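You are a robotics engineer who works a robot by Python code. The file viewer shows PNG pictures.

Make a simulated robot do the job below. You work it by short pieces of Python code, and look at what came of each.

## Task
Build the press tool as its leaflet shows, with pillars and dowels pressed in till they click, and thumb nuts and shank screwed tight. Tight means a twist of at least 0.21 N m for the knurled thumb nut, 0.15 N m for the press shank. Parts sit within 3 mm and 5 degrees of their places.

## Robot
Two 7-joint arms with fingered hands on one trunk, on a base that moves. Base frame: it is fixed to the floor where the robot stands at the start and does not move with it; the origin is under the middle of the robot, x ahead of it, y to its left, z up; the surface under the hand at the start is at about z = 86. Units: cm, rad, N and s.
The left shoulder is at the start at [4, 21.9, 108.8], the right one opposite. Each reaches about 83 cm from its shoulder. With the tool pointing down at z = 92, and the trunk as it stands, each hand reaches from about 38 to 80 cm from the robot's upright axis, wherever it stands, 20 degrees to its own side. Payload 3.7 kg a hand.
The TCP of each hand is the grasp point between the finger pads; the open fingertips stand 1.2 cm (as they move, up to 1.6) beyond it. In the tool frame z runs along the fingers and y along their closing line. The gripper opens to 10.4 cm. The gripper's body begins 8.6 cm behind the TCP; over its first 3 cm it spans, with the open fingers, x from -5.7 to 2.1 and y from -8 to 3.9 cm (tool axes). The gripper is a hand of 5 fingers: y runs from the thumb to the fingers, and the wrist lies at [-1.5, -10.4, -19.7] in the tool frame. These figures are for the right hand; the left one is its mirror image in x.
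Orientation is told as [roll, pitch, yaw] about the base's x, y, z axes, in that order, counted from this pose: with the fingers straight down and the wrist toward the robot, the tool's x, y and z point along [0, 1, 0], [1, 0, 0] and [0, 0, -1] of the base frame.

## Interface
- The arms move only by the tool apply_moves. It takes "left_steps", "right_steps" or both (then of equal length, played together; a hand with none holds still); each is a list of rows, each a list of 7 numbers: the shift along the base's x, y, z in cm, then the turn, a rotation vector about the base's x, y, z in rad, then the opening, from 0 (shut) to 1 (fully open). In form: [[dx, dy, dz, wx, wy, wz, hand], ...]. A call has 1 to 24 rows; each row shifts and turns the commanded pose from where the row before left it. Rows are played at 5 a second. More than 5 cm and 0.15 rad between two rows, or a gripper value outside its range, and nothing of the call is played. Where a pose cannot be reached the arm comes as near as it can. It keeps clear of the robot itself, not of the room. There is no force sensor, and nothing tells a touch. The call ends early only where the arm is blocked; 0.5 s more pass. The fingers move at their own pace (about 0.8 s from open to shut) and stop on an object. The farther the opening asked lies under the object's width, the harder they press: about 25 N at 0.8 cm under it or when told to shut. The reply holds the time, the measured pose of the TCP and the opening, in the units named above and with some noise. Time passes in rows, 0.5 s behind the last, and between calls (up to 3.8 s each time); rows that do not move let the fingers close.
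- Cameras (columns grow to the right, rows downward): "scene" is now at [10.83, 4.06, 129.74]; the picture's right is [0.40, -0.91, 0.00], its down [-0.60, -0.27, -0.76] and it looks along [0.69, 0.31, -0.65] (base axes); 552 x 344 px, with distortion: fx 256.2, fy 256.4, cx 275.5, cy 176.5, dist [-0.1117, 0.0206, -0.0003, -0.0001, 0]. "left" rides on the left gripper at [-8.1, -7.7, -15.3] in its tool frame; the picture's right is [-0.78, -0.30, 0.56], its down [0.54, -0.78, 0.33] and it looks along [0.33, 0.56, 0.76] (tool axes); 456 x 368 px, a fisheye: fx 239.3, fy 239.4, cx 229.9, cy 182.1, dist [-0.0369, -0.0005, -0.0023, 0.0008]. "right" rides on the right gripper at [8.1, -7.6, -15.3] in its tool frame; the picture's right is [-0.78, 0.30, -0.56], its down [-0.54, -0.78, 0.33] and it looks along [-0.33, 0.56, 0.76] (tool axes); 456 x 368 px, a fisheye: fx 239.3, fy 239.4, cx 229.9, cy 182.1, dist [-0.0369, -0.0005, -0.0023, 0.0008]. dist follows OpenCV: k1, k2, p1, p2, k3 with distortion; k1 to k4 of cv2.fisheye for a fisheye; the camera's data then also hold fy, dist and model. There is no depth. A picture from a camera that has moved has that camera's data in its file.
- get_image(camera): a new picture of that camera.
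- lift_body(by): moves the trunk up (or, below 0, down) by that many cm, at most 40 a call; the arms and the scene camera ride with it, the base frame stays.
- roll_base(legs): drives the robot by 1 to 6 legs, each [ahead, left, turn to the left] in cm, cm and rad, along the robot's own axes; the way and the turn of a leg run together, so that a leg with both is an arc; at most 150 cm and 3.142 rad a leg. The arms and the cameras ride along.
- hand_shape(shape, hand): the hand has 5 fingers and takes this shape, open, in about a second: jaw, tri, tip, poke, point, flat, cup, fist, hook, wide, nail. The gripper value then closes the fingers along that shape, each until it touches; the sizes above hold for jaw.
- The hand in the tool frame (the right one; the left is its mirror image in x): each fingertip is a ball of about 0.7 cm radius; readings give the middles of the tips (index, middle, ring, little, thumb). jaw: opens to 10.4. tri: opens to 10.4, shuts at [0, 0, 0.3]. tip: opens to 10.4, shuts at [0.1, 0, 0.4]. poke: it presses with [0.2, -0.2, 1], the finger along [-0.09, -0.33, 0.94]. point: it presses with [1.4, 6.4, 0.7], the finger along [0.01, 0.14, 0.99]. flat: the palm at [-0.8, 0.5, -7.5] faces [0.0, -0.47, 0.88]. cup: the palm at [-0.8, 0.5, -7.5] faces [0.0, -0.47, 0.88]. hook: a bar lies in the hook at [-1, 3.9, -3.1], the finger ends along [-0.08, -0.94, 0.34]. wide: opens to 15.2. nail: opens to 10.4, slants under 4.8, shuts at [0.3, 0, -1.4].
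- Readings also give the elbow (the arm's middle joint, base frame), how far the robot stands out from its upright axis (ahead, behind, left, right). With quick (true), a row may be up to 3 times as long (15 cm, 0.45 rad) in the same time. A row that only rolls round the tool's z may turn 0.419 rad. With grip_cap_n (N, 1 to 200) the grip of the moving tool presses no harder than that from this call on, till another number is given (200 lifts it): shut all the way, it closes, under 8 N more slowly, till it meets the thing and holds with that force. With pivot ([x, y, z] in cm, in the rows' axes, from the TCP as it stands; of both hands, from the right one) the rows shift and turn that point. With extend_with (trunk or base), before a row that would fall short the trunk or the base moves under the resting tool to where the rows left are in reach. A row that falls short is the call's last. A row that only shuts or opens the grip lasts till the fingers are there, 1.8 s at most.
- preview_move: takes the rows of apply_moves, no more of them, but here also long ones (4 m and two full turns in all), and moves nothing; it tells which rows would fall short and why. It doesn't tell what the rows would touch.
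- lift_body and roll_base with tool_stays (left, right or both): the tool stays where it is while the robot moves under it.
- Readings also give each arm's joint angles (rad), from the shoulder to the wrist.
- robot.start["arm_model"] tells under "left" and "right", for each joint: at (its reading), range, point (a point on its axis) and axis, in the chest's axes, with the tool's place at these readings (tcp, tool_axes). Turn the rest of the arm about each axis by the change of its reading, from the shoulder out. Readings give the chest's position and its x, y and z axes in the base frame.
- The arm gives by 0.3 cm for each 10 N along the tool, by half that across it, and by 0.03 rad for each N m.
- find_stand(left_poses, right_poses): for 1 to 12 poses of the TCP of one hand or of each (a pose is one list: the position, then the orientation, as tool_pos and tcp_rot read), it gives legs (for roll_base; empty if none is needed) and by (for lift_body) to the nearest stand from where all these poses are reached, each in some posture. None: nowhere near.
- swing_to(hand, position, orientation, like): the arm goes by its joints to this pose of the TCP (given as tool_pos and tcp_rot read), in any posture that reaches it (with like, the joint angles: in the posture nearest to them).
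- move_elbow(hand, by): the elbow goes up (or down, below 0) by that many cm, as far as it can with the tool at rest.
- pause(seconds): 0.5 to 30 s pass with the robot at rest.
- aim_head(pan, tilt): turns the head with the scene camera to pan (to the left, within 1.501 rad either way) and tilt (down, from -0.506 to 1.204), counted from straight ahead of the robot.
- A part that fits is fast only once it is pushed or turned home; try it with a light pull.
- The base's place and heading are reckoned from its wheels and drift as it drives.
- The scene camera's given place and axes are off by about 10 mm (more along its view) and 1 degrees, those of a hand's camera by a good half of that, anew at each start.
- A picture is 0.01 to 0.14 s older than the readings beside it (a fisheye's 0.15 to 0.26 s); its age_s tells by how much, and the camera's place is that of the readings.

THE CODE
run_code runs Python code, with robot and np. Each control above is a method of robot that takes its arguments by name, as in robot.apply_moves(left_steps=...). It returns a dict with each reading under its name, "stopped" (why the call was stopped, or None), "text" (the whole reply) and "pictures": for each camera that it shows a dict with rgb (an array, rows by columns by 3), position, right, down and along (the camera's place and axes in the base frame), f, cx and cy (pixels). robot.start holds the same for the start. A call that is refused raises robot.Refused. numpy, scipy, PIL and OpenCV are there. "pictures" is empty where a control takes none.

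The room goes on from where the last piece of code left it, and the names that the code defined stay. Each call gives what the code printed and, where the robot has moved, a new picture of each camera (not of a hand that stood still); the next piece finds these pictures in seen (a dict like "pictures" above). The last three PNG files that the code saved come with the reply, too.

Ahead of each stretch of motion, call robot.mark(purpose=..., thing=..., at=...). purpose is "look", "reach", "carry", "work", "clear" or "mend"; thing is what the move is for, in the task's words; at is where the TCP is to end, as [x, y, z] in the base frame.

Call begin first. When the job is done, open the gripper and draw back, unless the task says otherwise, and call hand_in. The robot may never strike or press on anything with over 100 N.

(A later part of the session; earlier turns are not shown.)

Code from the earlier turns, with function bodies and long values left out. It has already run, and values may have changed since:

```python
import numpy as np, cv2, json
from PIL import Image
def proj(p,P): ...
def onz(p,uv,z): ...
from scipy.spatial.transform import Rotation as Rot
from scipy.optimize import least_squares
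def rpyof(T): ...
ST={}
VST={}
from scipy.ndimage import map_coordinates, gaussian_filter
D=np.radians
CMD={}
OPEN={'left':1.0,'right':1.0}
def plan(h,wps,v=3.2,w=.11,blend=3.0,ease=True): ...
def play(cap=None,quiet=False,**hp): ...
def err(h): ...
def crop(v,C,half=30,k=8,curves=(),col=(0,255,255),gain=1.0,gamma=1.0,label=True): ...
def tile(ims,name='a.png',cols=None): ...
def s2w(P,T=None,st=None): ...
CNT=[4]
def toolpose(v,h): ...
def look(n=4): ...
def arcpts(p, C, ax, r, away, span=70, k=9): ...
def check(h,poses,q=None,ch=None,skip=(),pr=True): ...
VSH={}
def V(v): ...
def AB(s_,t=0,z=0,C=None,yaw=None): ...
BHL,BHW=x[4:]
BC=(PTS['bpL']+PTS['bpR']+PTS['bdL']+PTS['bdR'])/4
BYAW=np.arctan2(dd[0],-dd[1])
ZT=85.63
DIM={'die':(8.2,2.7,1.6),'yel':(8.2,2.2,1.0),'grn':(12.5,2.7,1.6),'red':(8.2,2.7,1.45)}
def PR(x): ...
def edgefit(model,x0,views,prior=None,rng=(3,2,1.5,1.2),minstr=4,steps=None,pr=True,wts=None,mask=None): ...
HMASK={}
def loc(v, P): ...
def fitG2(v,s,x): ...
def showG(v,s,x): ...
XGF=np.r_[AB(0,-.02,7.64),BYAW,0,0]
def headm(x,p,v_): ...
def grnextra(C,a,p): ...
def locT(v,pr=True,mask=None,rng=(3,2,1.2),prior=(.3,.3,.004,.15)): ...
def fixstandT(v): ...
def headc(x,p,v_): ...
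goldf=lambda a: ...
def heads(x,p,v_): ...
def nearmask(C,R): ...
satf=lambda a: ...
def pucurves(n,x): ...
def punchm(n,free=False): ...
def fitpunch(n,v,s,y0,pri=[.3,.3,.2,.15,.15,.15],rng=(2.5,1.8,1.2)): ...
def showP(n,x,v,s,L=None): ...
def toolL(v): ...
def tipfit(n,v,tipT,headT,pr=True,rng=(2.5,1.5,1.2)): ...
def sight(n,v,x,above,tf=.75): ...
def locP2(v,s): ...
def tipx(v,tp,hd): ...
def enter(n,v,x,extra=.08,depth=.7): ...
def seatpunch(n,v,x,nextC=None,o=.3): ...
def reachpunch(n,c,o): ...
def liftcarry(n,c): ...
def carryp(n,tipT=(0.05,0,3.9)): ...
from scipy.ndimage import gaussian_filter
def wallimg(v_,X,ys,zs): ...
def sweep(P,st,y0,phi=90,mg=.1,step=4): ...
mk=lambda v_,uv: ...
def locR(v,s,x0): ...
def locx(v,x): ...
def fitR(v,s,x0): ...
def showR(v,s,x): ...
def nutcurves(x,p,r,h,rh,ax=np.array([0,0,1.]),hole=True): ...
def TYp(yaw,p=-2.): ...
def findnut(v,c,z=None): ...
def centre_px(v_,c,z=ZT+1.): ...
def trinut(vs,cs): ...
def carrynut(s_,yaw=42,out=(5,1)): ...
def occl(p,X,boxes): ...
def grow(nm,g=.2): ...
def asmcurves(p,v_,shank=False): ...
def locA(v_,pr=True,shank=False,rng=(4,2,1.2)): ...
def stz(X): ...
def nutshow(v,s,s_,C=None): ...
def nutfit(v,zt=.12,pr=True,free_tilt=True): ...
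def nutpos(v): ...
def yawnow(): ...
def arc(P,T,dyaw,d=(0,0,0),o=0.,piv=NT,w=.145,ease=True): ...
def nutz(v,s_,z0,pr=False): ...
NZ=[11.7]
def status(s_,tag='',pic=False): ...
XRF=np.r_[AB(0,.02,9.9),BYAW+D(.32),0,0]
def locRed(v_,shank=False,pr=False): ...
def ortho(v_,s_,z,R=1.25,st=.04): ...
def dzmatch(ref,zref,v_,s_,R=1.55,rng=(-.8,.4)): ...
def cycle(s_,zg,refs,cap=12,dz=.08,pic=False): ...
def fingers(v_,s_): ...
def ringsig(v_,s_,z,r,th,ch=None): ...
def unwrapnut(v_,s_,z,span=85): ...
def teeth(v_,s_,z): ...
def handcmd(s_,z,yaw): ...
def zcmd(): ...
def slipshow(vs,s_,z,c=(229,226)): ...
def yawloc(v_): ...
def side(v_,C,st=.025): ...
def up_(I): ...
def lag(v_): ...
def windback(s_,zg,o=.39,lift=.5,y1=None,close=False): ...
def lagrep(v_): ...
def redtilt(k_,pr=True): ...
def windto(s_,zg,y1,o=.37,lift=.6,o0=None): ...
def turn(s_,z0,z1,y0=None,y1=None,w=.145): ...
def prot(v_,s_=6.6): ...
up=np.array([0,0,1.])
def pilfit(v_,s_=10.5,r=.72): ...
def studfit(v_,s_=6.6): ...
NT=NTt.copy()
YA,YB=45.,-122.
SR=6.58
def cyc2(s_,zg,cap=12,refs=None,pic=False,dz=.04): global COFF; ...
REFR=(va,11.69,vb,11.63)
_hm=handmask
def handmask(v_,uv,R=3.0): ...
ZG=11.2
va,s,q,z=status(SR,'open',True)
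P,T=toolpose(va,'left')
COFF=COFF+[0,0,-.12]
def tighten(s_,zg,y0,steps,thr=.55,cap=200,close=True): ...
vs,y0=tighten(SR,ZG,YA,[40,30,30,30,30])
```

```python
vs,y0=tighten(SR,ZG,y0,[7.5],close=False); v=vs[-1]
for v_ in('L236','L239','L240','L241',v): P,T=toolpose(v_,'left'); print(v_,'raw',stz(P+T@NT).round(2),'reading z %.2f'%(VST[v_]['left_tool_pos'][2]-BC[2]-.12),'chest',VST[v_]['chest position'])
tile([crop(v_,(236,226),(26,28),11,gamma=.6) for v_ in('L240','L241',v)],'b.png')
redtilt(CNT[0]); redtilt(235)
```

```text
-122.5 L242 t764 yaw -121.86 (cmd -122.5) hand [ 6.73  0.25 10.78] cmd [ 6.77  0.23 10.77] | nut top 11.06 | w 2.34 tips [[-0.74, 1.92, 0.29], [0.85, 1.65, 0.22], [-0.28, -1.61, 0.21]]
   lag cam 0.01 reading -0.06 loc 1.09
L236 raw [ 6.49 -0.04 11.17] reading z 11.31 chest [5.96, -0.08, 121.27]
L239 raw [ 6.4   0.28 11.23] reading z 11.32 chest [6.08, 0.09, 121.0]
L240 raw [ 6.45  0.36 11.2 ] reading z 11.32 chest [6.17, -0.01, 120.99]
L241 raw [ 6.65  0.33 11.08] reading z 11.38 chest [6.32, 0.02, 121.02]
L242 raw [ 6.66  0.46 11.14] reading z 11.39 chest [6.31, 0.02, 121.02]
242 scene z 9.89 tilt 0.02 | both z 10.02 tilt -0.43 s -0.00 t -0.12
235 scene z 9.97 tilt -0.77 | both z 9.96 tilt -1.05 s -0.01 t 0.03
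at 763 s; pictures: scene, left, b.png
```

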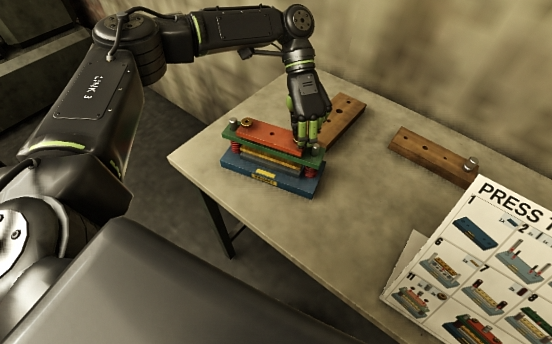

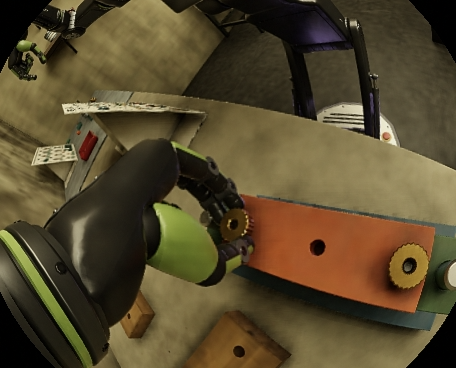

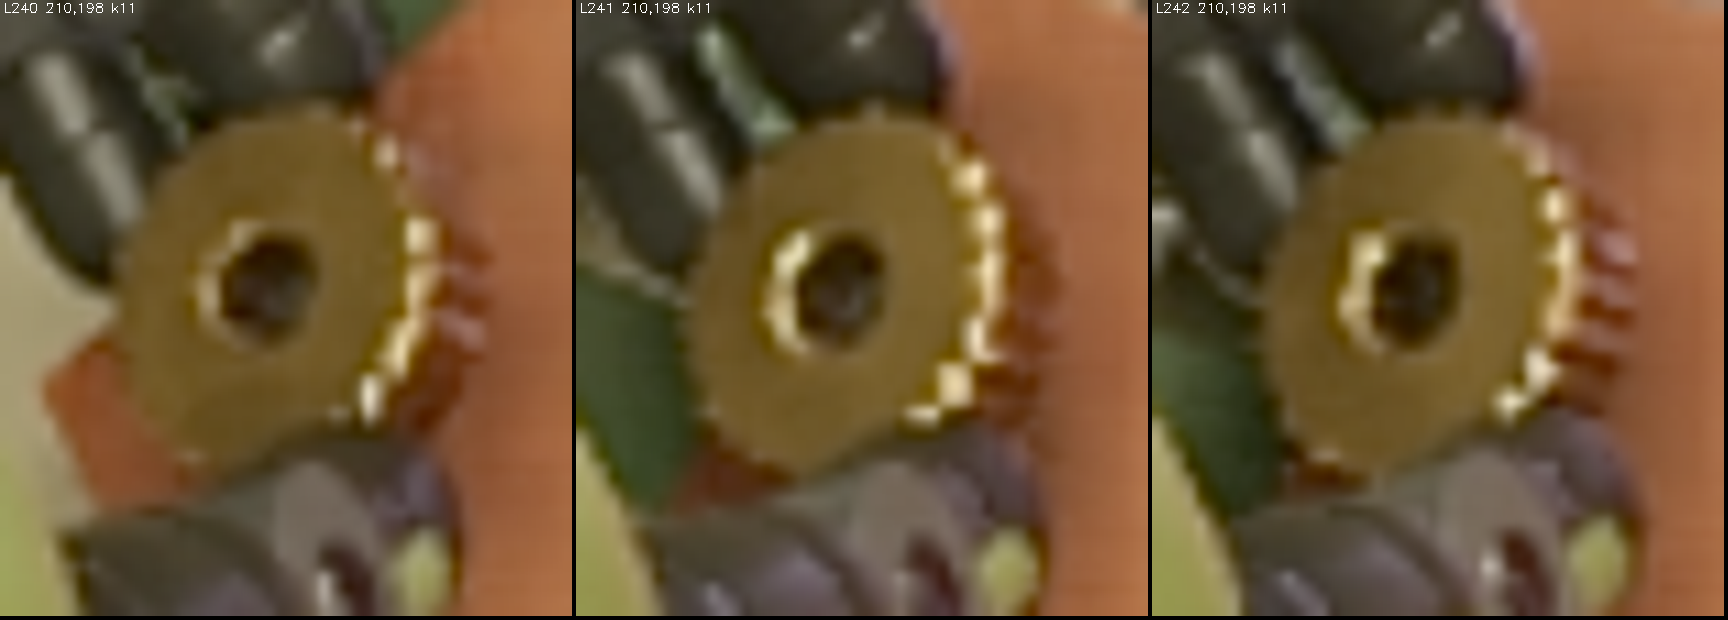

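```python
play(left=windto(SR,ZG,30,lift=.8),quiet=True); va,s,q,z=status(SR,'open'); P,T=toolpose(va,'left'); print('raw',stz(P+T@NT).round(2),'reading z %.2f'%(ST['left_tool_pos'][2]-BC[2]-.12)); print(lagrep(va))
vs,y0=tighten(SR,ZG,30,[7.5,7.5,7.5,7.5,7.5],thr=9)
tile([crop(v_,(236,226),(24,26),10,gamma=.55) for v_ in [va]+vs],'b.png',cols=4)
```

```text
open L243 t769 yaw 29.88 (cmd 30.0) hand [ 6.47  0.11 10.96] cmd [ 6.77  0.23 10.77] | nut top 11.18 | w 3.88 tips [[-0.75, 2.71, 0.42], [0.95, 2.59, 0.33], [-0.01, -2.71, 0.33]]
raw [ 6.59  0.12 11.22] reading z 11.27
lag cam -0.02 reading -0.05 loc -0.12
grip L244 t772 yaw 29.83 (cmd 30.0) hand [ 6.76  0.05 11.15] cmd [ 6.77  0.23 10.77] | nut top 11.08 | w 1.65 tips [[-1.14, 1.44, 0.41], [1.05, 1.49, 0.4], [0.0, -2.59, 0.25]]
   lag cam -0.12 reading -0.05 loc -0.14
22.5 L245 t773 yaw 23.07 (cmd 22.5) hand [ 6.66  0.1  11.15] cmd [ 6.77  0.23 10.77] | nut top 11.14 | w 1.69 tips [[-0.99, 1.4, 0.45], [0.88, 1.35, 0.27], [-0.29, -2.64, 0.29]]
   lag cam 0.40 reading 0.34 loc 0.57
15 L246 t774 yaw 15.80 (cmd 15.0) hand [ 6.65  0.1  11.19] cmd [ 6.77  0.23 10.77] | nut top 11.14 | w 1.67 tips [[-0.76, 1.43, 0.54], [0.94, 1.38, 0.42], [-0.46, -2.52, 0.33]]
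   lag cam 0.59 reading 0.63 loc 0.80
7.5 L247 t775 yaw 7.48 (cmd 7.5) hand [ 6.55  0.16 11.17] cmd [ 6.77  0.23 10.77] | nut top 11.21 | w 1.65 tips [[-1.01, 1.35, 0.33], [0.96, 1.44, 0.36], [-0.18, -1.83, 0.15]]
   lag cam 0.02 reading -0.13 loc -0.01
0 L248 t776 yaw 0.64 (cmd -0.0) hand [ 6.5   0.17 11.16] cmd [ 6.77  0.23 10.77] | nut top 11.17 | w 1.65 tips [[-0.74, 1.61, 0.49], [0.87, 1.26, 0.26], [-0.37, -2.0, 0.15]]
   lag cam -0.09 reading -0.06 loc 0.65
-7.5 L249 t777 yaw -6.91 (cmd -7.5) hand [ 6.6   0.19 11.18] cmd [ 6.77  0.23 10.77] | nut top 11.21 | w 1.70 tips [[-0.7, 1.58, 0.56], [1.01, 1.27, 0.31], [-0.44, -1.91, 0.22]]
   lag cam 0.12 reading 0.10 loc 0.59
at 777 s; pictures: scene, left, b.png
```

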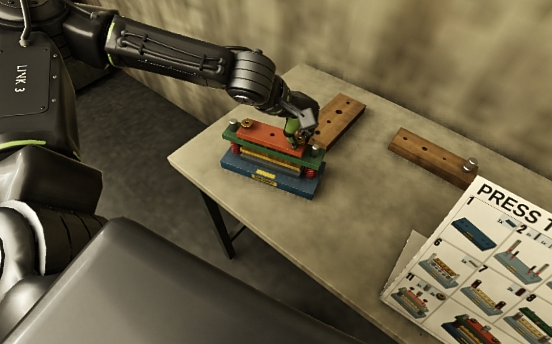

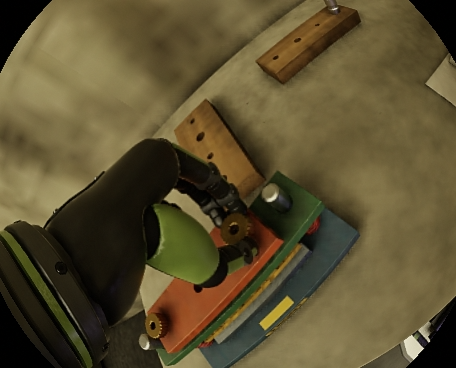

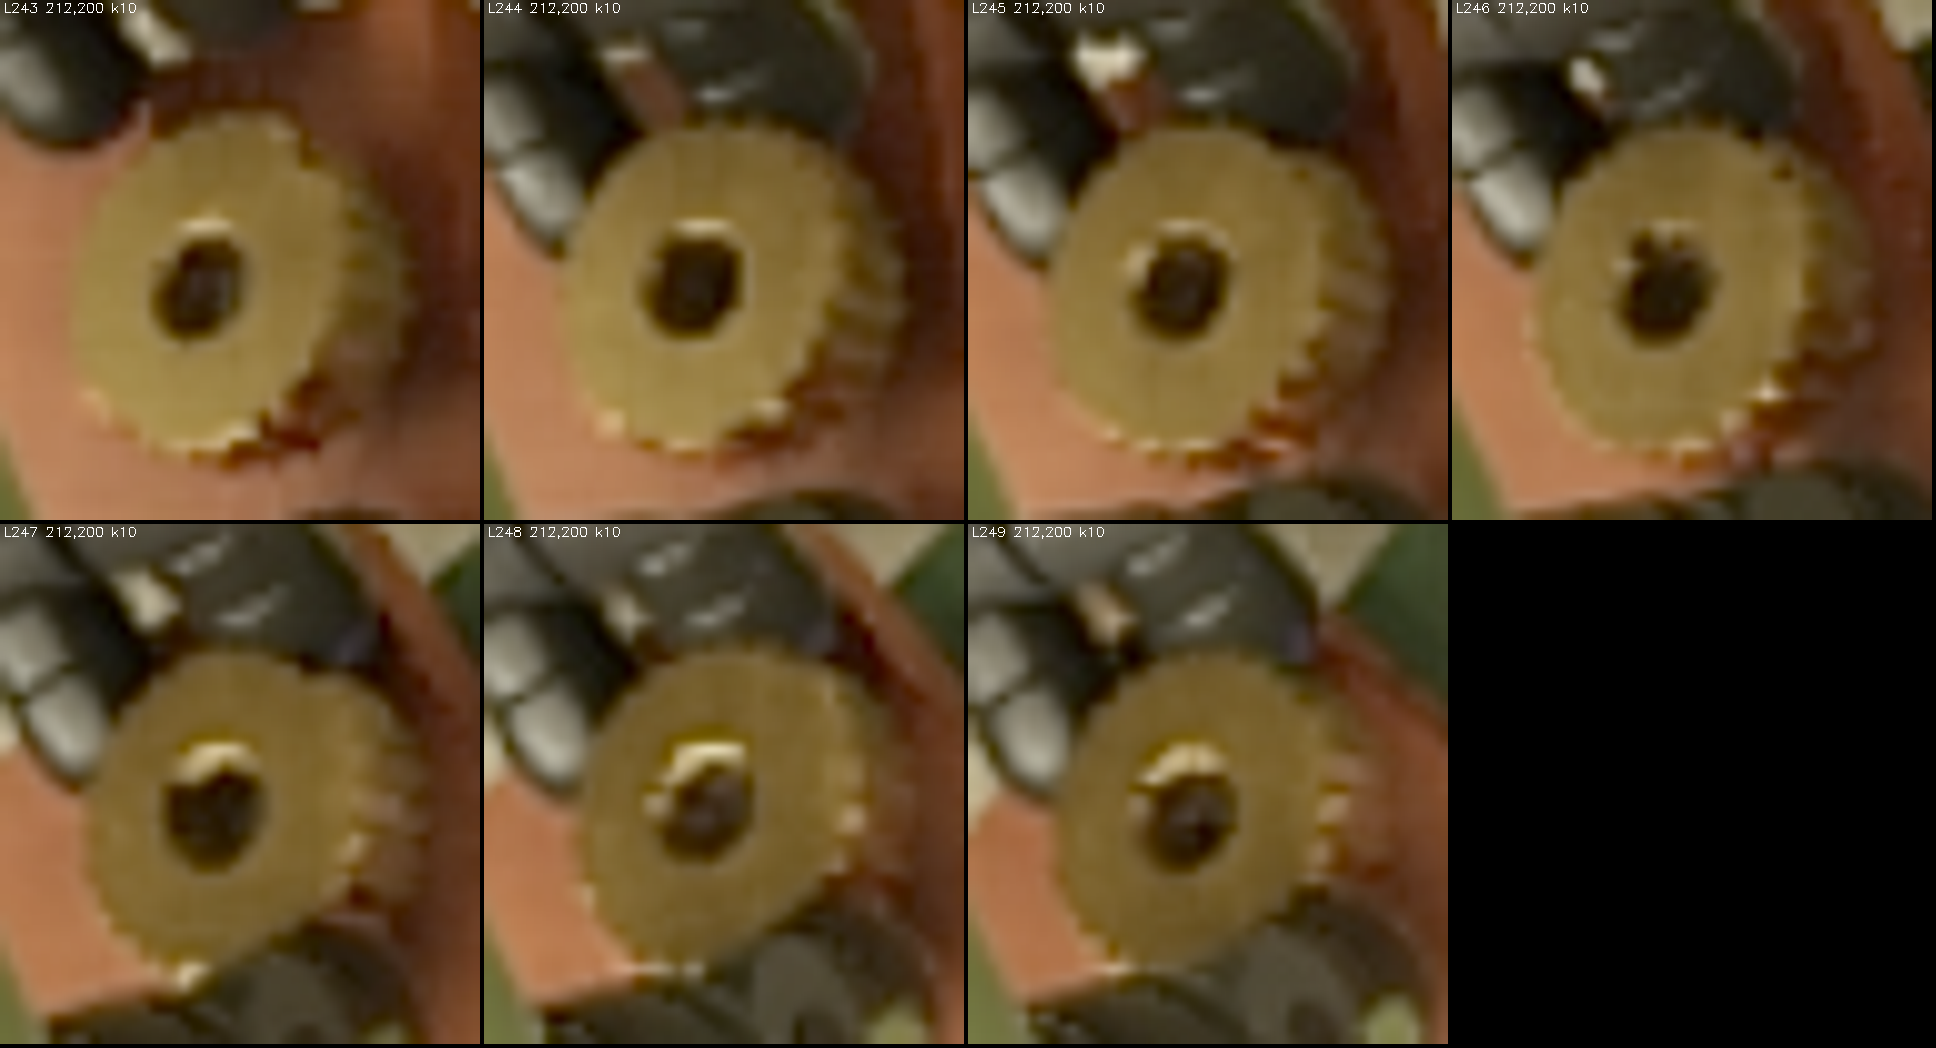

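```python
vs2,y0=tighten(SR,ZG+.06,y0,[15,7.5,7.5,7.5],thr=9,close=False)
def nutcentre(v_,s_,z=11.2):
    VSH.pop(v_,None); P,T=toolpose(v_,'left'); C0=P+T@NT; best=None
    def m(y,p,vv):
        C=np.r_[y,BC[2]+z]; d=(p['position']-C)*[1,1,0]; d/=np.linalg.norm(d); return [arcpts(p,C-up*.1,up,1.39,-d,75,21),arcpts(p,C-up*.05,up,.5,d,170,17),arcpts(p,C-up*.95,up,1.38,d,50,11)]
    for dx in(-.2,0,.2):
        for dy in(-.2,0,.2):
            y=edgefit(m,C0[:2]+[dx,dy],[v_],prior=[.5,.5],rng=(2,1.5,1.2),mask=mk,pr=False); a,n,w=edgefit.tg[v_]; uv=np.vstack([proj(V(v_),c) for c in m(y,V(v_),v_)]); sc=(w*np.exp(-((uv-a)*n).sum(1)**2/.5)).sum()
            if best is None or sc>best[0]: best=(sc,y)
    return np.r_[best[1],BC[2]+z]
def strip(v_,s_,z=11.2,span=60,r=1.36):
    C=nutcentre(v_,s_,z); p=V(v_); d=p['position']-C; a0=np.degrees(np.arctan2(d[1],d[0]))%360; th=np.arange(int(a0)-span,int(a0)+span+.1,.5); g=np.log(np.asarray(p['rgb'],float).mean(2)+10)
    rows=[]
    for rr,dz in [(q,0) for q in np.arange(1.1,r,.04)]+[(r,q) for q in np.arange(0,.9,.04)]:
        uv=proj(p,C+np.c_[rr*np.cos(D(th)),rr*np.sin(D(th)),0*th-dz]); rows.append(map_coordinates(g,[uv[:,1],uv[:,0]],order=3))
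    I=np.array(rows); J=I-gaussian_filter(I,(0,16)); w=np.hanning(len(th)); c1=(J[3:12]*w*np.exp(-24j*D(th))).sum(1).mean(); c2=(J[13:26]*w*np.exp(-24j*D(th))).sum(1).mean()
    return th,J,[round(-np.degrees(np.angle(c))/24%15,1) for c in(c1,c2)],[round(abs(c),1) for c in(c1,c2)]
def strips(vs,s_):
    out=[strip(v_,s_) for v_ in vs]; lo_=min(o[0][0] for o in out); W_=int((max(o[0][-1] for o in out)-lo_)*8)+8; ims=[]
    for v_,(th,J,ph,am) in zip(vs,out):
        im=np.repeat(np.clip(128+J*350,0,255).astype(np.uint8)[...,None],3,2).repeat(3,0).repeat(4,1); c=np.zeros((im.shape[0],W_,3),np.uint8); x0=int((th[0]-lo_)*8); c[:,x0:x0+im.shape[1]]=im
        for g_ in np.arange(np.ceil(lo_/15)*15,lo_+W_/8,15): c[:8,int((g_-lo_)*8)]=(0,255,255)
        cv2.putText(c,v_,(3,40),0,.5,(255,255,0),1); ims.append(c); print(v_,'yaw %.1f'%np.degrees(rpyof(toolpose(v_,'left')[1])[2]),'phase',[float(a) for a in ph],'amp',[float(a) for a in am])
    tile(ims,'a.png',cols=1)
strips(vs[3:]+vs2,SR)
```

```text
-22.5 L250 t778 yaw -22.15 (cmd -22.5) hand [ 6.78  0.04 11.22] cmd [ 6.77  0.23 10.83] | nut top 11.24 | w 1.59 tips [[-1.02, 1.33, 0.32], [1.05, 1.34, 0.39], [-0.49, -1.76, 0.2]]
   lag cam 0.27 reading 0.19 loc 0.35
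-30 L251 t779 yaw -28.99 (cmd -30.0) hand [ 6.77  0.07 11.13] cmd [ 6.77  0.23 10.83] | nut top 11.22 | w 1.55 tips [[-1.07, 1.23, 0.4], [0.75, 1.47, 0.34], [-0.49, -1.9, 0.19]]
   lag cam 0.35 reading 0.19 loc 1.02
-37.5 L252 t780 yaw -35.97 (cmd -37.5) hand [ 6.8  -0.   11.19] cmd [ 6.77  0.23 10.83] | nut top 11.22 | w 1.54 tips [[-1.07, 1.23, 0.4], [0.94, 1.47, 0.39], [-0.38, -1.91, 0.17]]
   lag cam 0.50 reading 0.53 loc 1.52
-45 L253 t781 yaw -44.26 (cmd -45.0) hand [ 6.71  0.02 11.17] cmd [ 6.77  0.23 10.83] | nut top 11.25 | w 1.53 tips [[-1.47, 0.77, 0.3], [0.78, 1.57, 0.4], [-0.11, -1.78, 0.31]]
   lag cam 0.66 reading 0.64 loc 0.74
L247 yaw 7.5 phase [10.7, 3.9] amp [5.2, 3.7]
L248 yaw -0.1 phase [10.2, 6.7] amp [8.0, 0.8]
L249 yaw -7.4 phase [7.9, 0.9] amp [4.9, 1.9]
L250 yaw -22.2 phase [2.4, 11.8] amp [8.1, 2.7]
L251 yaw -29.6 phase [9.0, 2.6] amp [1.1, 4.0]
L252 yaw -37.0 phase [13.9, 8.8] amp [8.3, 4.4]
L253 yaw -44.3 phase [0.0, 9.8] amp [5.7, 11.8]
at 781 s; pictures: scene, left, b.png, a.png
```

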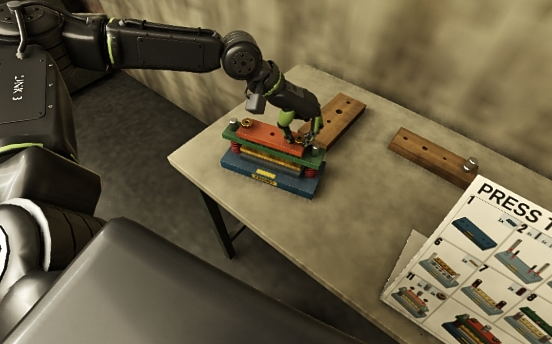

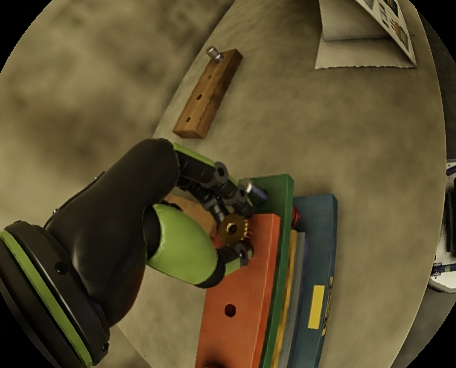

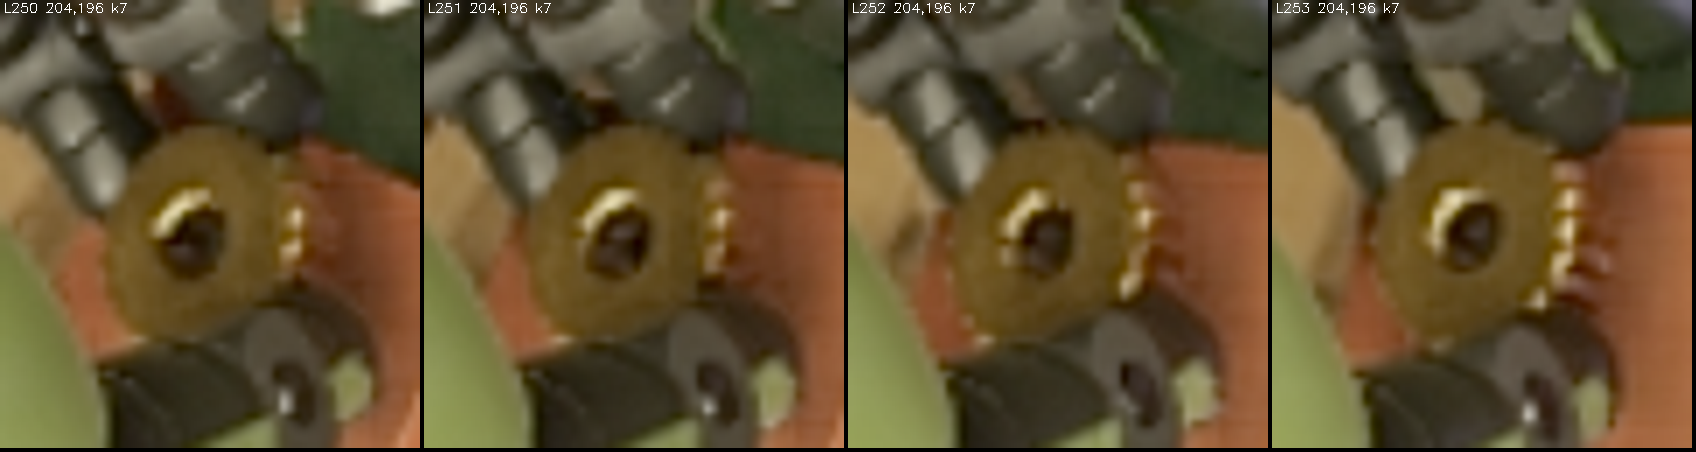

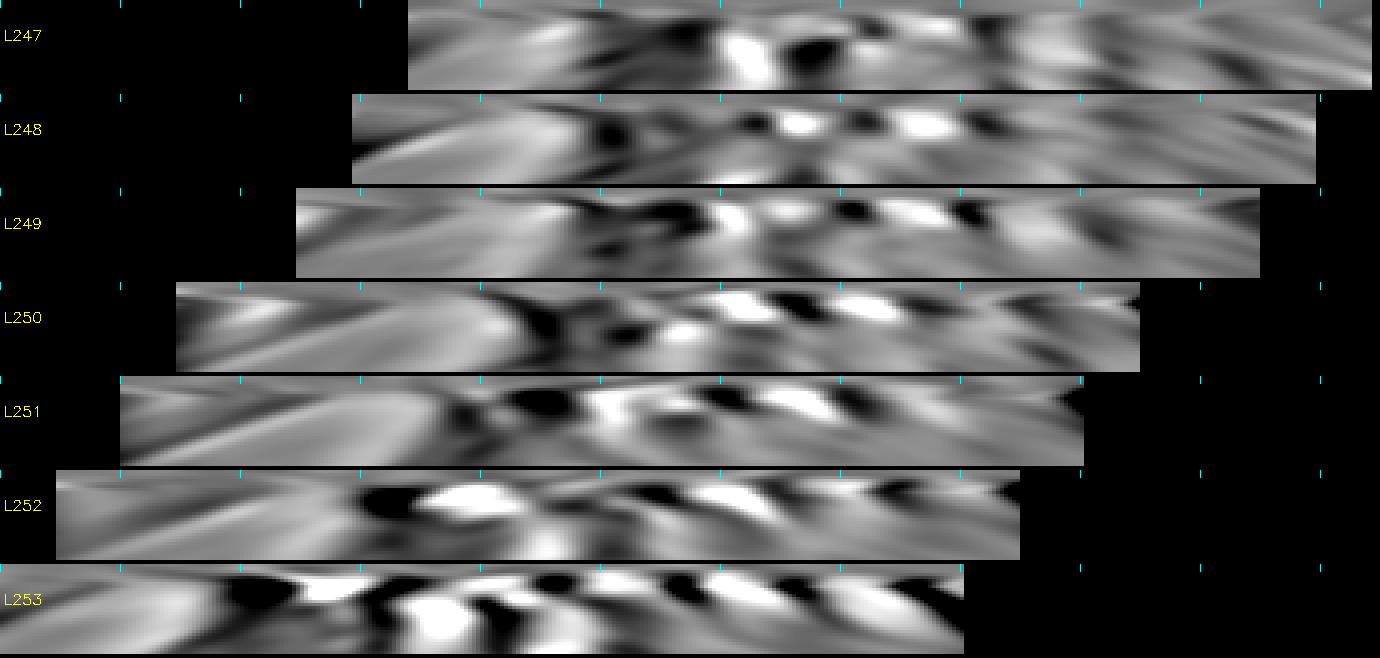

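```python
def relyaw(va,vb,s_):
    """camera turn about the vertical between two nearly equal views, from far features (bench and surroundings)"""
    A,B=[np.asarray(V(v_)['rgb'],np.float32).mean(2) for v_ in(va,vb)]; p=V(va); best=[]
    m=~HMASK['L']; m=cv2.erode(m.astype(np.uint8),np.ones((15,15)))>0; yy,xx=np.mgrid[:A.shape[0],:A.shape[1]]; m&=(np.hypot(xx-230,yy-182)<215)&(np.hypot(xx-225,yy-220)>62)
    pts=cv2.goodFeaturesToTrack(A.astype(np.uint8),200,.02,6,mask=m.astype(np.uint8)); q,st,_=cv2.calcOpticalFlowPyrLK(A.astype(np.uint8),B.astype(np.uint8),pts,None,winSize=(15,15),maxLevel=2)
    a,b=pts[st[:,0]>0,0],q[st[:,0]>0,0]; X=onz(p,a,ZT); ok=np.isfinite(X).all(1)&(X[:,0]>29)&(X[:,0]<95)&(X[:,1]<58)&(X[:,1]>-25); a,b,X=a[ok],b[ok],X[ok]
    for x_,(hl,hw,th) in((np.r_[BC,BYAW,0,0],(BHL,BHW,2.8)),(XGF,DIM['grn']),(XRF,DIM['red'])):
        Y=onz(p,a,x_[2]); l=(Y-x_[:3])@PR(x_); ins=(np.abs(l[:,0])<hw+.3)&(np.abs(l[:,1])<hl+.3); X[ins]=Y[ins]
    C=AB(s_,0,11.2); f=lambda y:(proj(p,(X-C)@Rot.from_rotvec(y[:3]).as_matrix().T+C+y[3:])-b).ravel()
    so=least_squares(f,np.zeros(6),loss='cauchy',f_scale=.2); sd=np.sqrt(np.diag(np.linalg.inv(so.jac.T@so.jac)))*.2
    return 'hand turned %.2f deg (sd %.2f, n %d), moved %s'%(-np.degrees(so.x[2]),np.degrees(sd[2]),len(a),-so.x[3:].round(2))
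k0=look(); e0=np.degrees(err('left')[1][2]); l0=lag('L%d'%k0)
P,T=CMD['left']; play(left=[(P,T,.35),(P,T,.35)],quiet=True); v,s,q,z=status(SR,'open'); print('before',l0,e0,'after',lagrep(v)); print(relyaw('L%d'%k0,v,SR)); print('earlier nail release',relyaw('L201','L202',-6.6))
strips(['L252','L253','L%d'%k0,v],SR); redtilt(CNT[0])
```

```text
open L255 t783 yaw -44.78 (cmd -45.0) hand [ 6.61 -0.04 11.24] cmd [ 6.77  0.23 10.83] | nut top 11.23 | w 3.90 tips [[-0.79, 2.52, 0.42], [0.89, 2.58, 0.4], [0.0, -2.87, 0.39]]
before 0.6551303839471316 0.6405736863120554 after lag cam 0.24 reading 0.12 loc 0.22
hand turned -0.36 deg (sd 0.02, n 49), moved [-0.03  0.12  0.02]
earlier nail release hand turned -0.37 deg (sd 0.03, n 68), moved [-0.12 -0.47 -0.16]
L252 yaw -37.0 phase [13.9, 8.8] amp [8.3, 4.4]
L253 yaw -44.3 phase [0.0, 9.8] amp [5.7, 11.8]
L254 yaw -44.3 phase [14.9, 9.6] amp [6.3, 11.7]
L255 yaw -44.8 phase [3.1, 9.9] amp [8.9, 5.1]
255 scene z 9.89 tilt -0.12 | both z 9.90 tilt 0.34 s -0.03 t -0.00
at 783 s; pictures: scene, left, a.png
```

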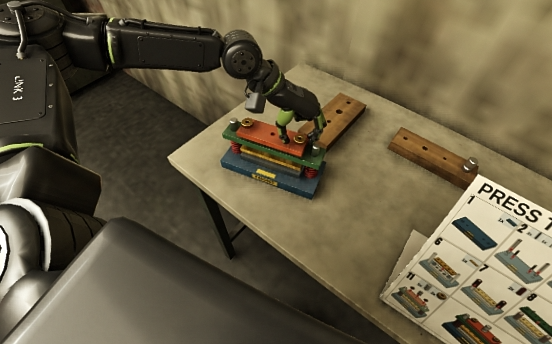

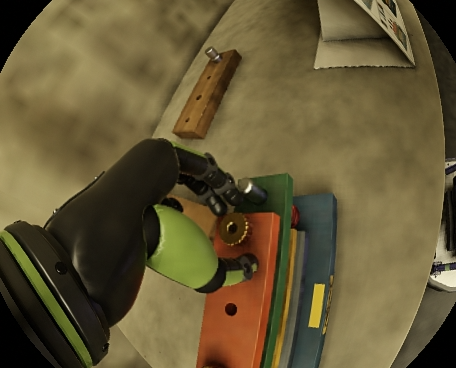

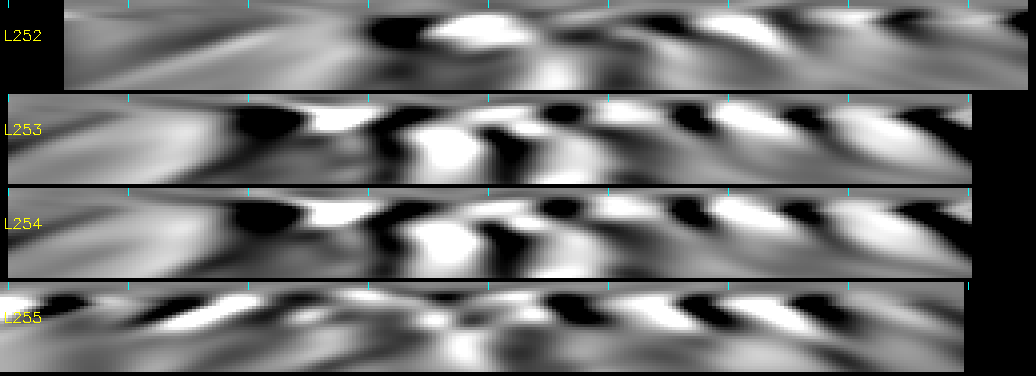

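```python
def zest(v_,q):
    P,T=toolpose(v_,'left'); raw=stz(P+T@NT); rd=VST[v_]['left_tool_pos'][2]-BC[2]-NT[2]; print('   z loc %.2f raw %.2f reading %.2f'%(q[2],raw[2],rd)); return (q[2]+raw[2]+rd-.15)/3
def hop(s_,zg,yaw,o=.36,zh=13.3,s0=None):
    P0,T0_=CMD['left']; P,T=handcmd(s_,zg,yaw); h=zh-zg
    ps=plan('left',[(np.r_[P0[:2],P[2]+h+.4],T0_,o),(P+[0,0,h+.4],T,o),(P+[0,0,.5],T,o)],v=1.8,blend=[1.,1.]); return ps+[(P+[0,0,.15],T,o)]*2
print(zest(v,q), zcmd()); PIT=0.; ZG=11.2; SL=-6.6; COFF=AB(.22,.21,-.42)-BC
robot.mark(purpose='work',thing='knurled thumb nut',at=[float(a) for a in AB(-6.6,0,11.3)])
ps=hop(SL,ZG,45); check('left',ps,skip=('studL','studR')); print(np.array([stz(s2w(p_[0])-COFF) for p_ in ps]).round(1).T)
play(left=ps,quiet=True); NZ.append(11.2); v,s,q,z=status(SL,'open',True); ze=zest(v,q); print(ze)
```

```text
z loc 11.24 raw 11.31 reading 11.50
11.298832633385507 11.260000000000005
left 21 rows; clear: leaf 27.9(hand,1), pilR 4.8(hand,0), pilL 3.7(hand,20) | margin 0.33 j4 | end q [ 1.99  1.03 -2.15  2.16  0.98 -1.36  1.77] phi 107 elb [ 14.  52. 128.] miss 0.0
[[ 6.5  6.4  5.6  4.7  3.8  2.9  2.1  1.2  0.3 -0.6 -1.4 -2.3 -3.2 -4.1 -5.  -5.8 -6.5 -6.6 -6.6 -6.6 -6.6]
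 [-0.  -0.  -0.  -0.  -0.  -0.  -0.  -0.  -0.  -0.  -0.  -0.  -0.  -0.  -0.  -0.  -0.  -0.  -0.  -0.  -0. ]
 [11.9 13.2 13.8 13.8 13.8 13.8 13.8 13.8 13.8 13.8 13.8 13.8 13.8 13.8 13.8 13.8 13.1 12.1 11.8 11.5 11.5]]
open L256 t788 yaw 44.91 (cmd 45.0) hand [-6.57 -0.03 11.24] cmd [-6.38  0.21 10.93] | nut top 11.28 | w 3.65 tips [[-0.99, 2.48, 0.48], [0.89, 2.58, 0.4], [-0.03, -2.53, 0.33]]
   z loc 11.24 raw 11.35 reading 11.49
11.309346127906181
at 788 s; pictures: scene, left, a.png
```

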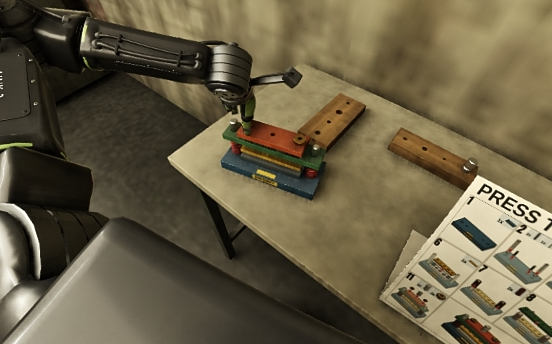

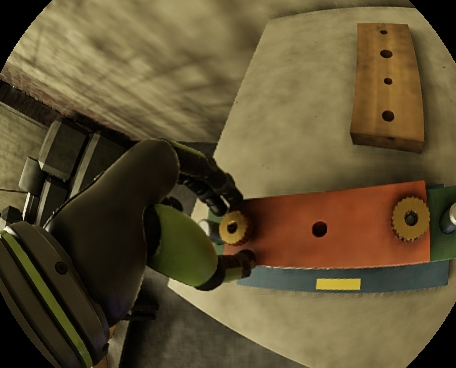

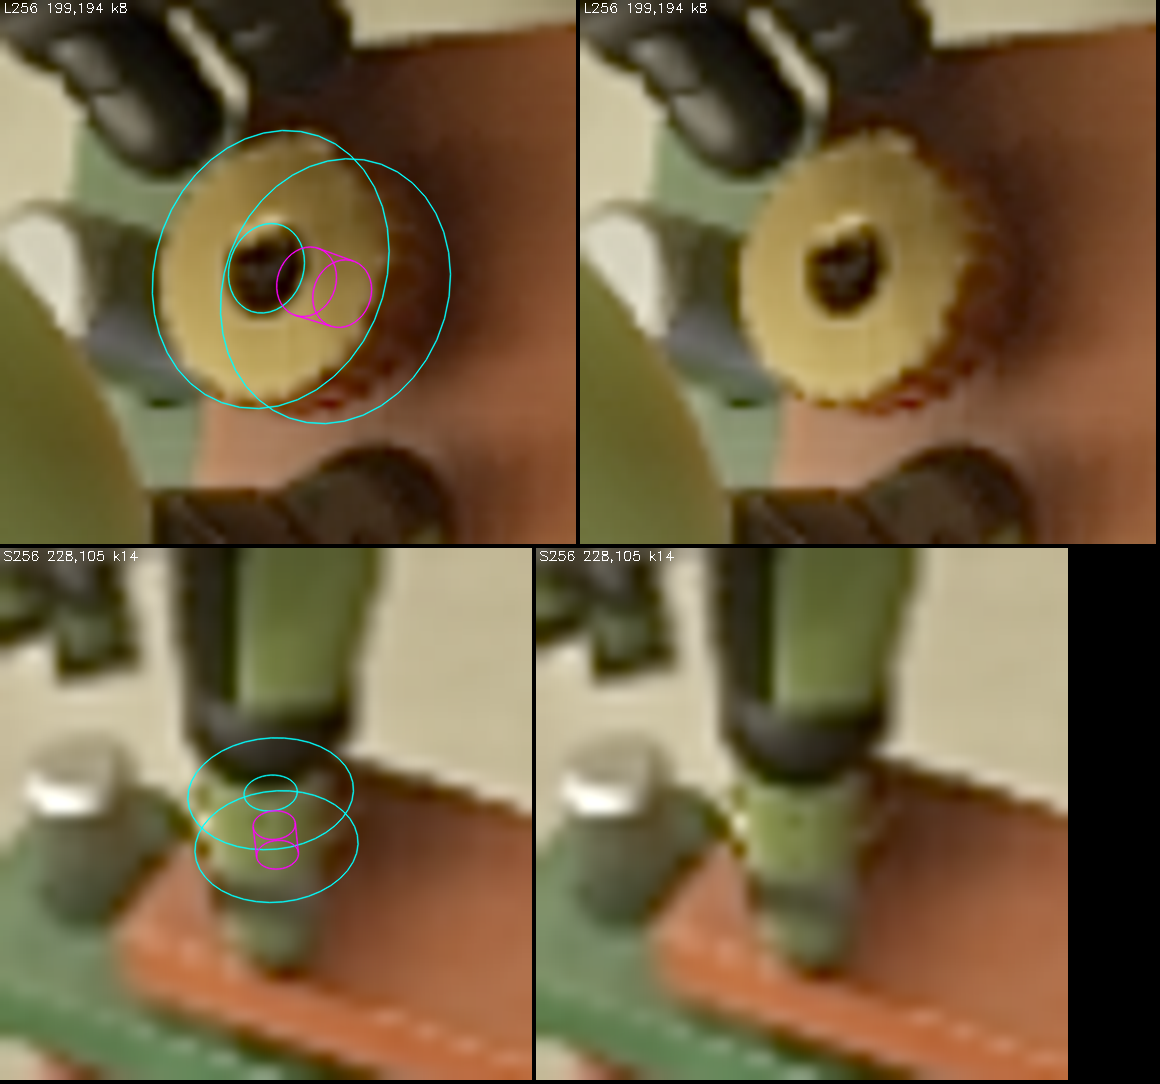

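```python
COFF=COFF+[0,0,.04]
vs,y0=tighten(SL,ZG,45,[15,15,7.5,7.5,7.5,7.5],thr=.75)
strips(vs,SL)
```

```text
grip L257 t790 yaw 44.67 (cmd 45.0) hand [-6.43  0.03 11.12] cmd [-6.38  0.21 10.82] | nut top 11.19 | w 2.13 tips [[-0.87, 1.55, 0.29], [0.99, 1.81, 0.4], [0.01, -1.73, 0.32]]
   lag cam -0.12 reading -0.21 loc -0.37
30 L258 t791 yaw 30.09 (cmd 30.0) hand [-6.55 -0.07 11.12] cmd [-6.38  0.21 10.82] | nut top 11.25 | w 1.97 tips [[-0.93, 1.65, 0.43], [0.95, 1.66, 0.35], [-0.37, -1.63, 0.17]]
   lag cam 0.09 reading 0.12 loc 0.08
15 L259 t793 yaw 15.63 (cmd 15.0) hand [-6.66 -0.07 11.17] cmd [-6.38  0.21 10.82] | nut top 11.30 | w 1.92 tips [[-0.93, 1.65, 0.43], [0.95, 1.66, 0.35], [-0.55, -1.62, 0.23]]
   lag cam 0.53 reading 0.45 loc 0.62
7.5 L260 t794 yaw 8.36 (cmd 7.5) hand [-6.65 -0.04 11.15] cmd [-6.38  0.21 10.82] | nut top 11.31 | w 1.89 tips [[-0.93, 1.65, 0.43], [0.89, 1.63, 0.31], [0.02, -1.7, 0.24]]
   lag cam 0.60 reading 0.68 loc 0.86
0 L261 t795 yaw 0.18 (cmd 0.0) hand [-6.7   0.62 11.39] cmd [-6.38  0.21 10.82] | nut top 11.15 | w 0.47 tips [[-0.82, 1.18, 0.45], [1.22, 0.98, 0.42], [1.25, 0.55, -0.47]]
   lag cam 0.26 reading 0.21 loc 0.18
L257 yaw 44.9 phase [3.9, 6.8] amp [6.4, 6.0]
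L258 yaw 30.1 phase [6.9, 15.0] amp [5.3, 2.5]
L259 yaw 15.5 phase [4.3, 6.0] amp [4.2, 2.7]
L260 yaw 8.1 phase [0.5, 5.7] amp [10.6, 3.3]
L261 yaw 0.3 phase [9.2, 3.8] amp [0.7, 7.8]
at 795 s; pictures: scene, left, b.png, a.png
```

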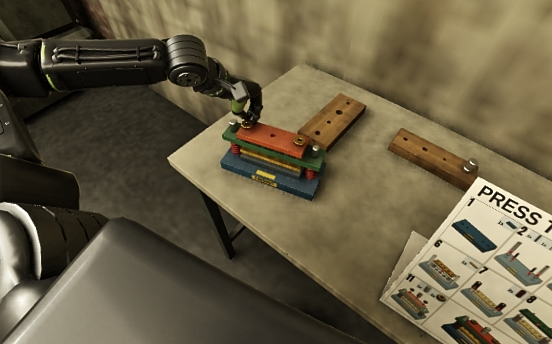

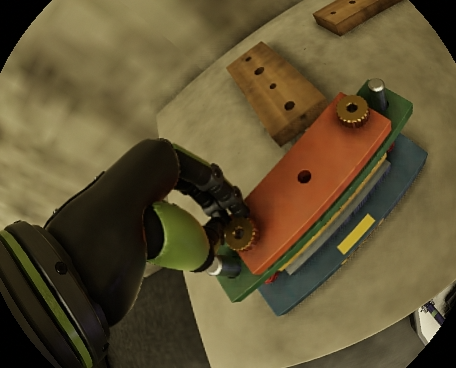

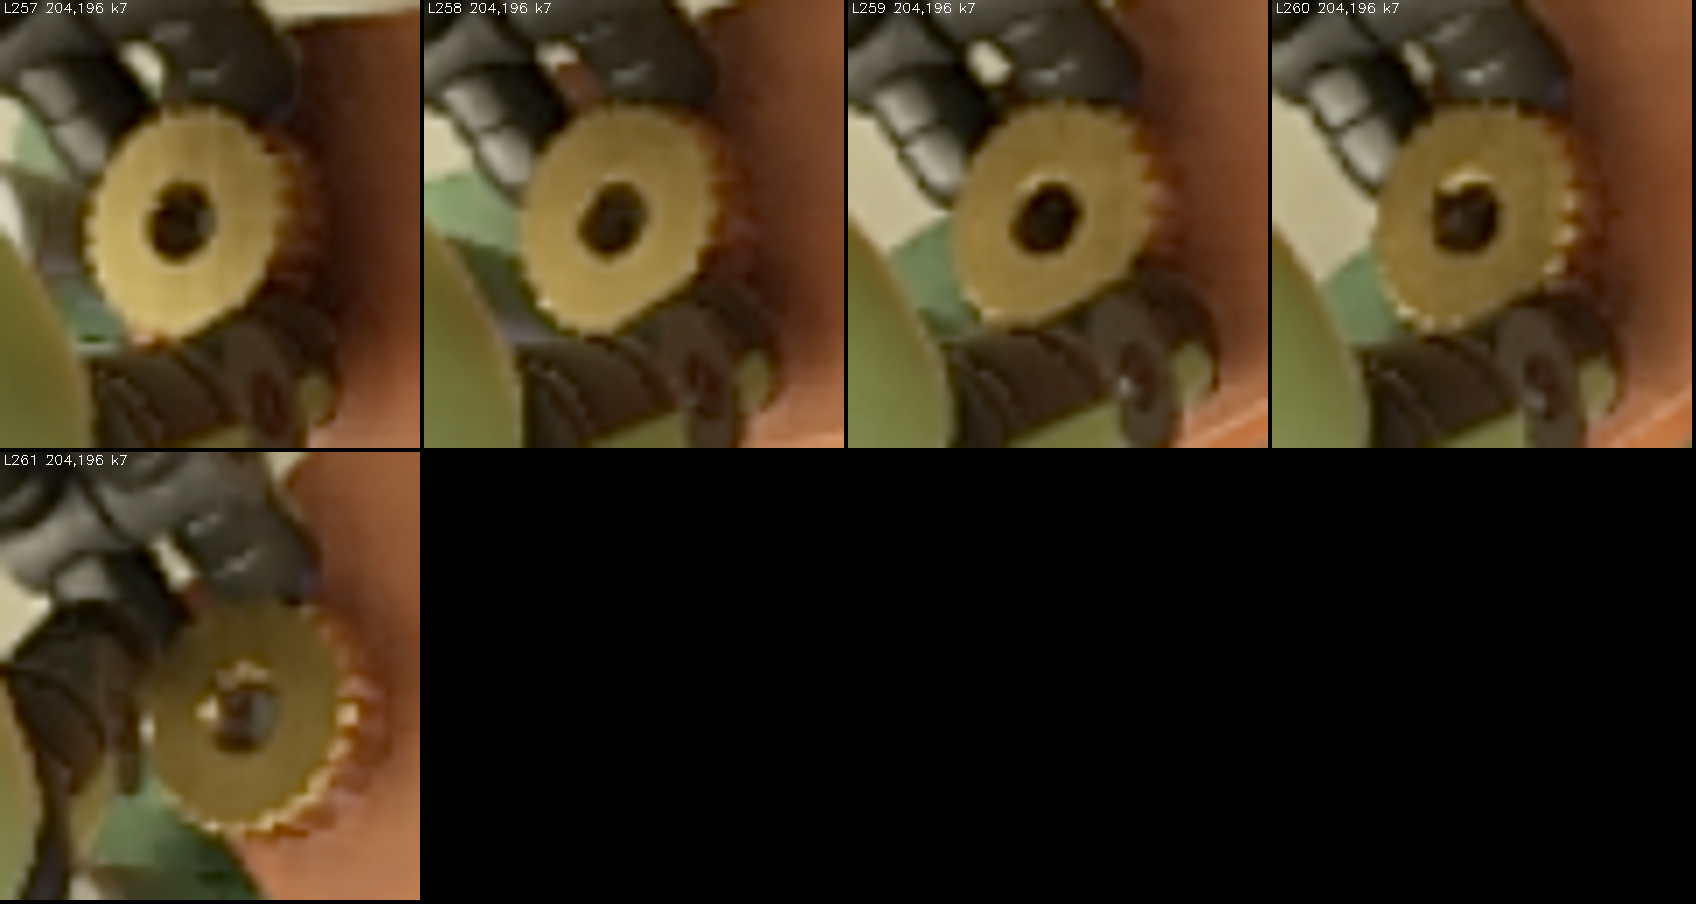

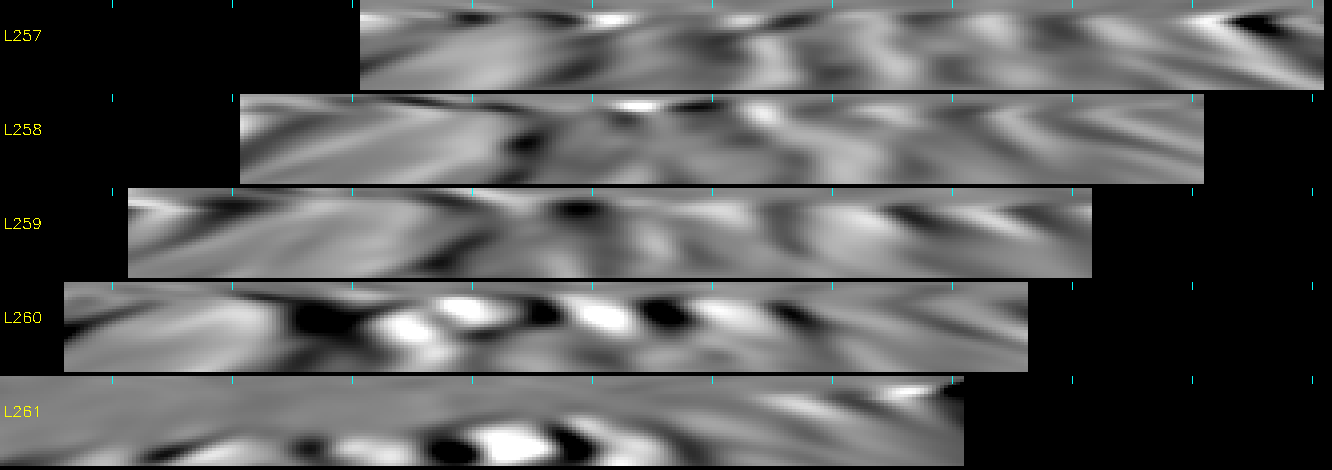

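```python
P,T=CMD['left']; play(left=[(P+[0,0,.2],T,.15),(P+[0,0,.6],T,.3),(P+[0,0,1.],T,.37),(P+[0,0,1.],T,.37)],quiet=True); v,s,q,z=status(SL,'open',True); print(lagrep(v)); redtilt(CNT[0]); locA(s)
print(relyaw('L257','L256',SL))
Image.fromarray(V(v)['rgb'].astype(np.uint8)).resize((912,736),Image.BICUBIC).save('c.png')
```

```text
open L262 t796 yaw -0.13 (cmd 0.0) hand [-6.53  0.01 12.11] cmd [-6.38  0.21 11.82] | nut top 11.26 | w 4.11 tips [[-0.87, 2.57, 0.4], [0.93, 2.68, 0.38], [-0.12, -2.92, 0.33]]
lag cam -0.10 reading -0.07 loc -0.12
262 scene z 9.89 tilt -0.23 | both z 10.02 tilt -0.37 s 0.05 t -0.05
locA S262 [ 0.1   0.03 -0.16] -0.04 deg n 170 sd [0.04 0.04 0.06]
hand turned 0.06 deg (sd 0.03, n 46), moved [-0.05  0.14  0.12]
at 796 s; pictures: scene, left, a.png, c.png
```

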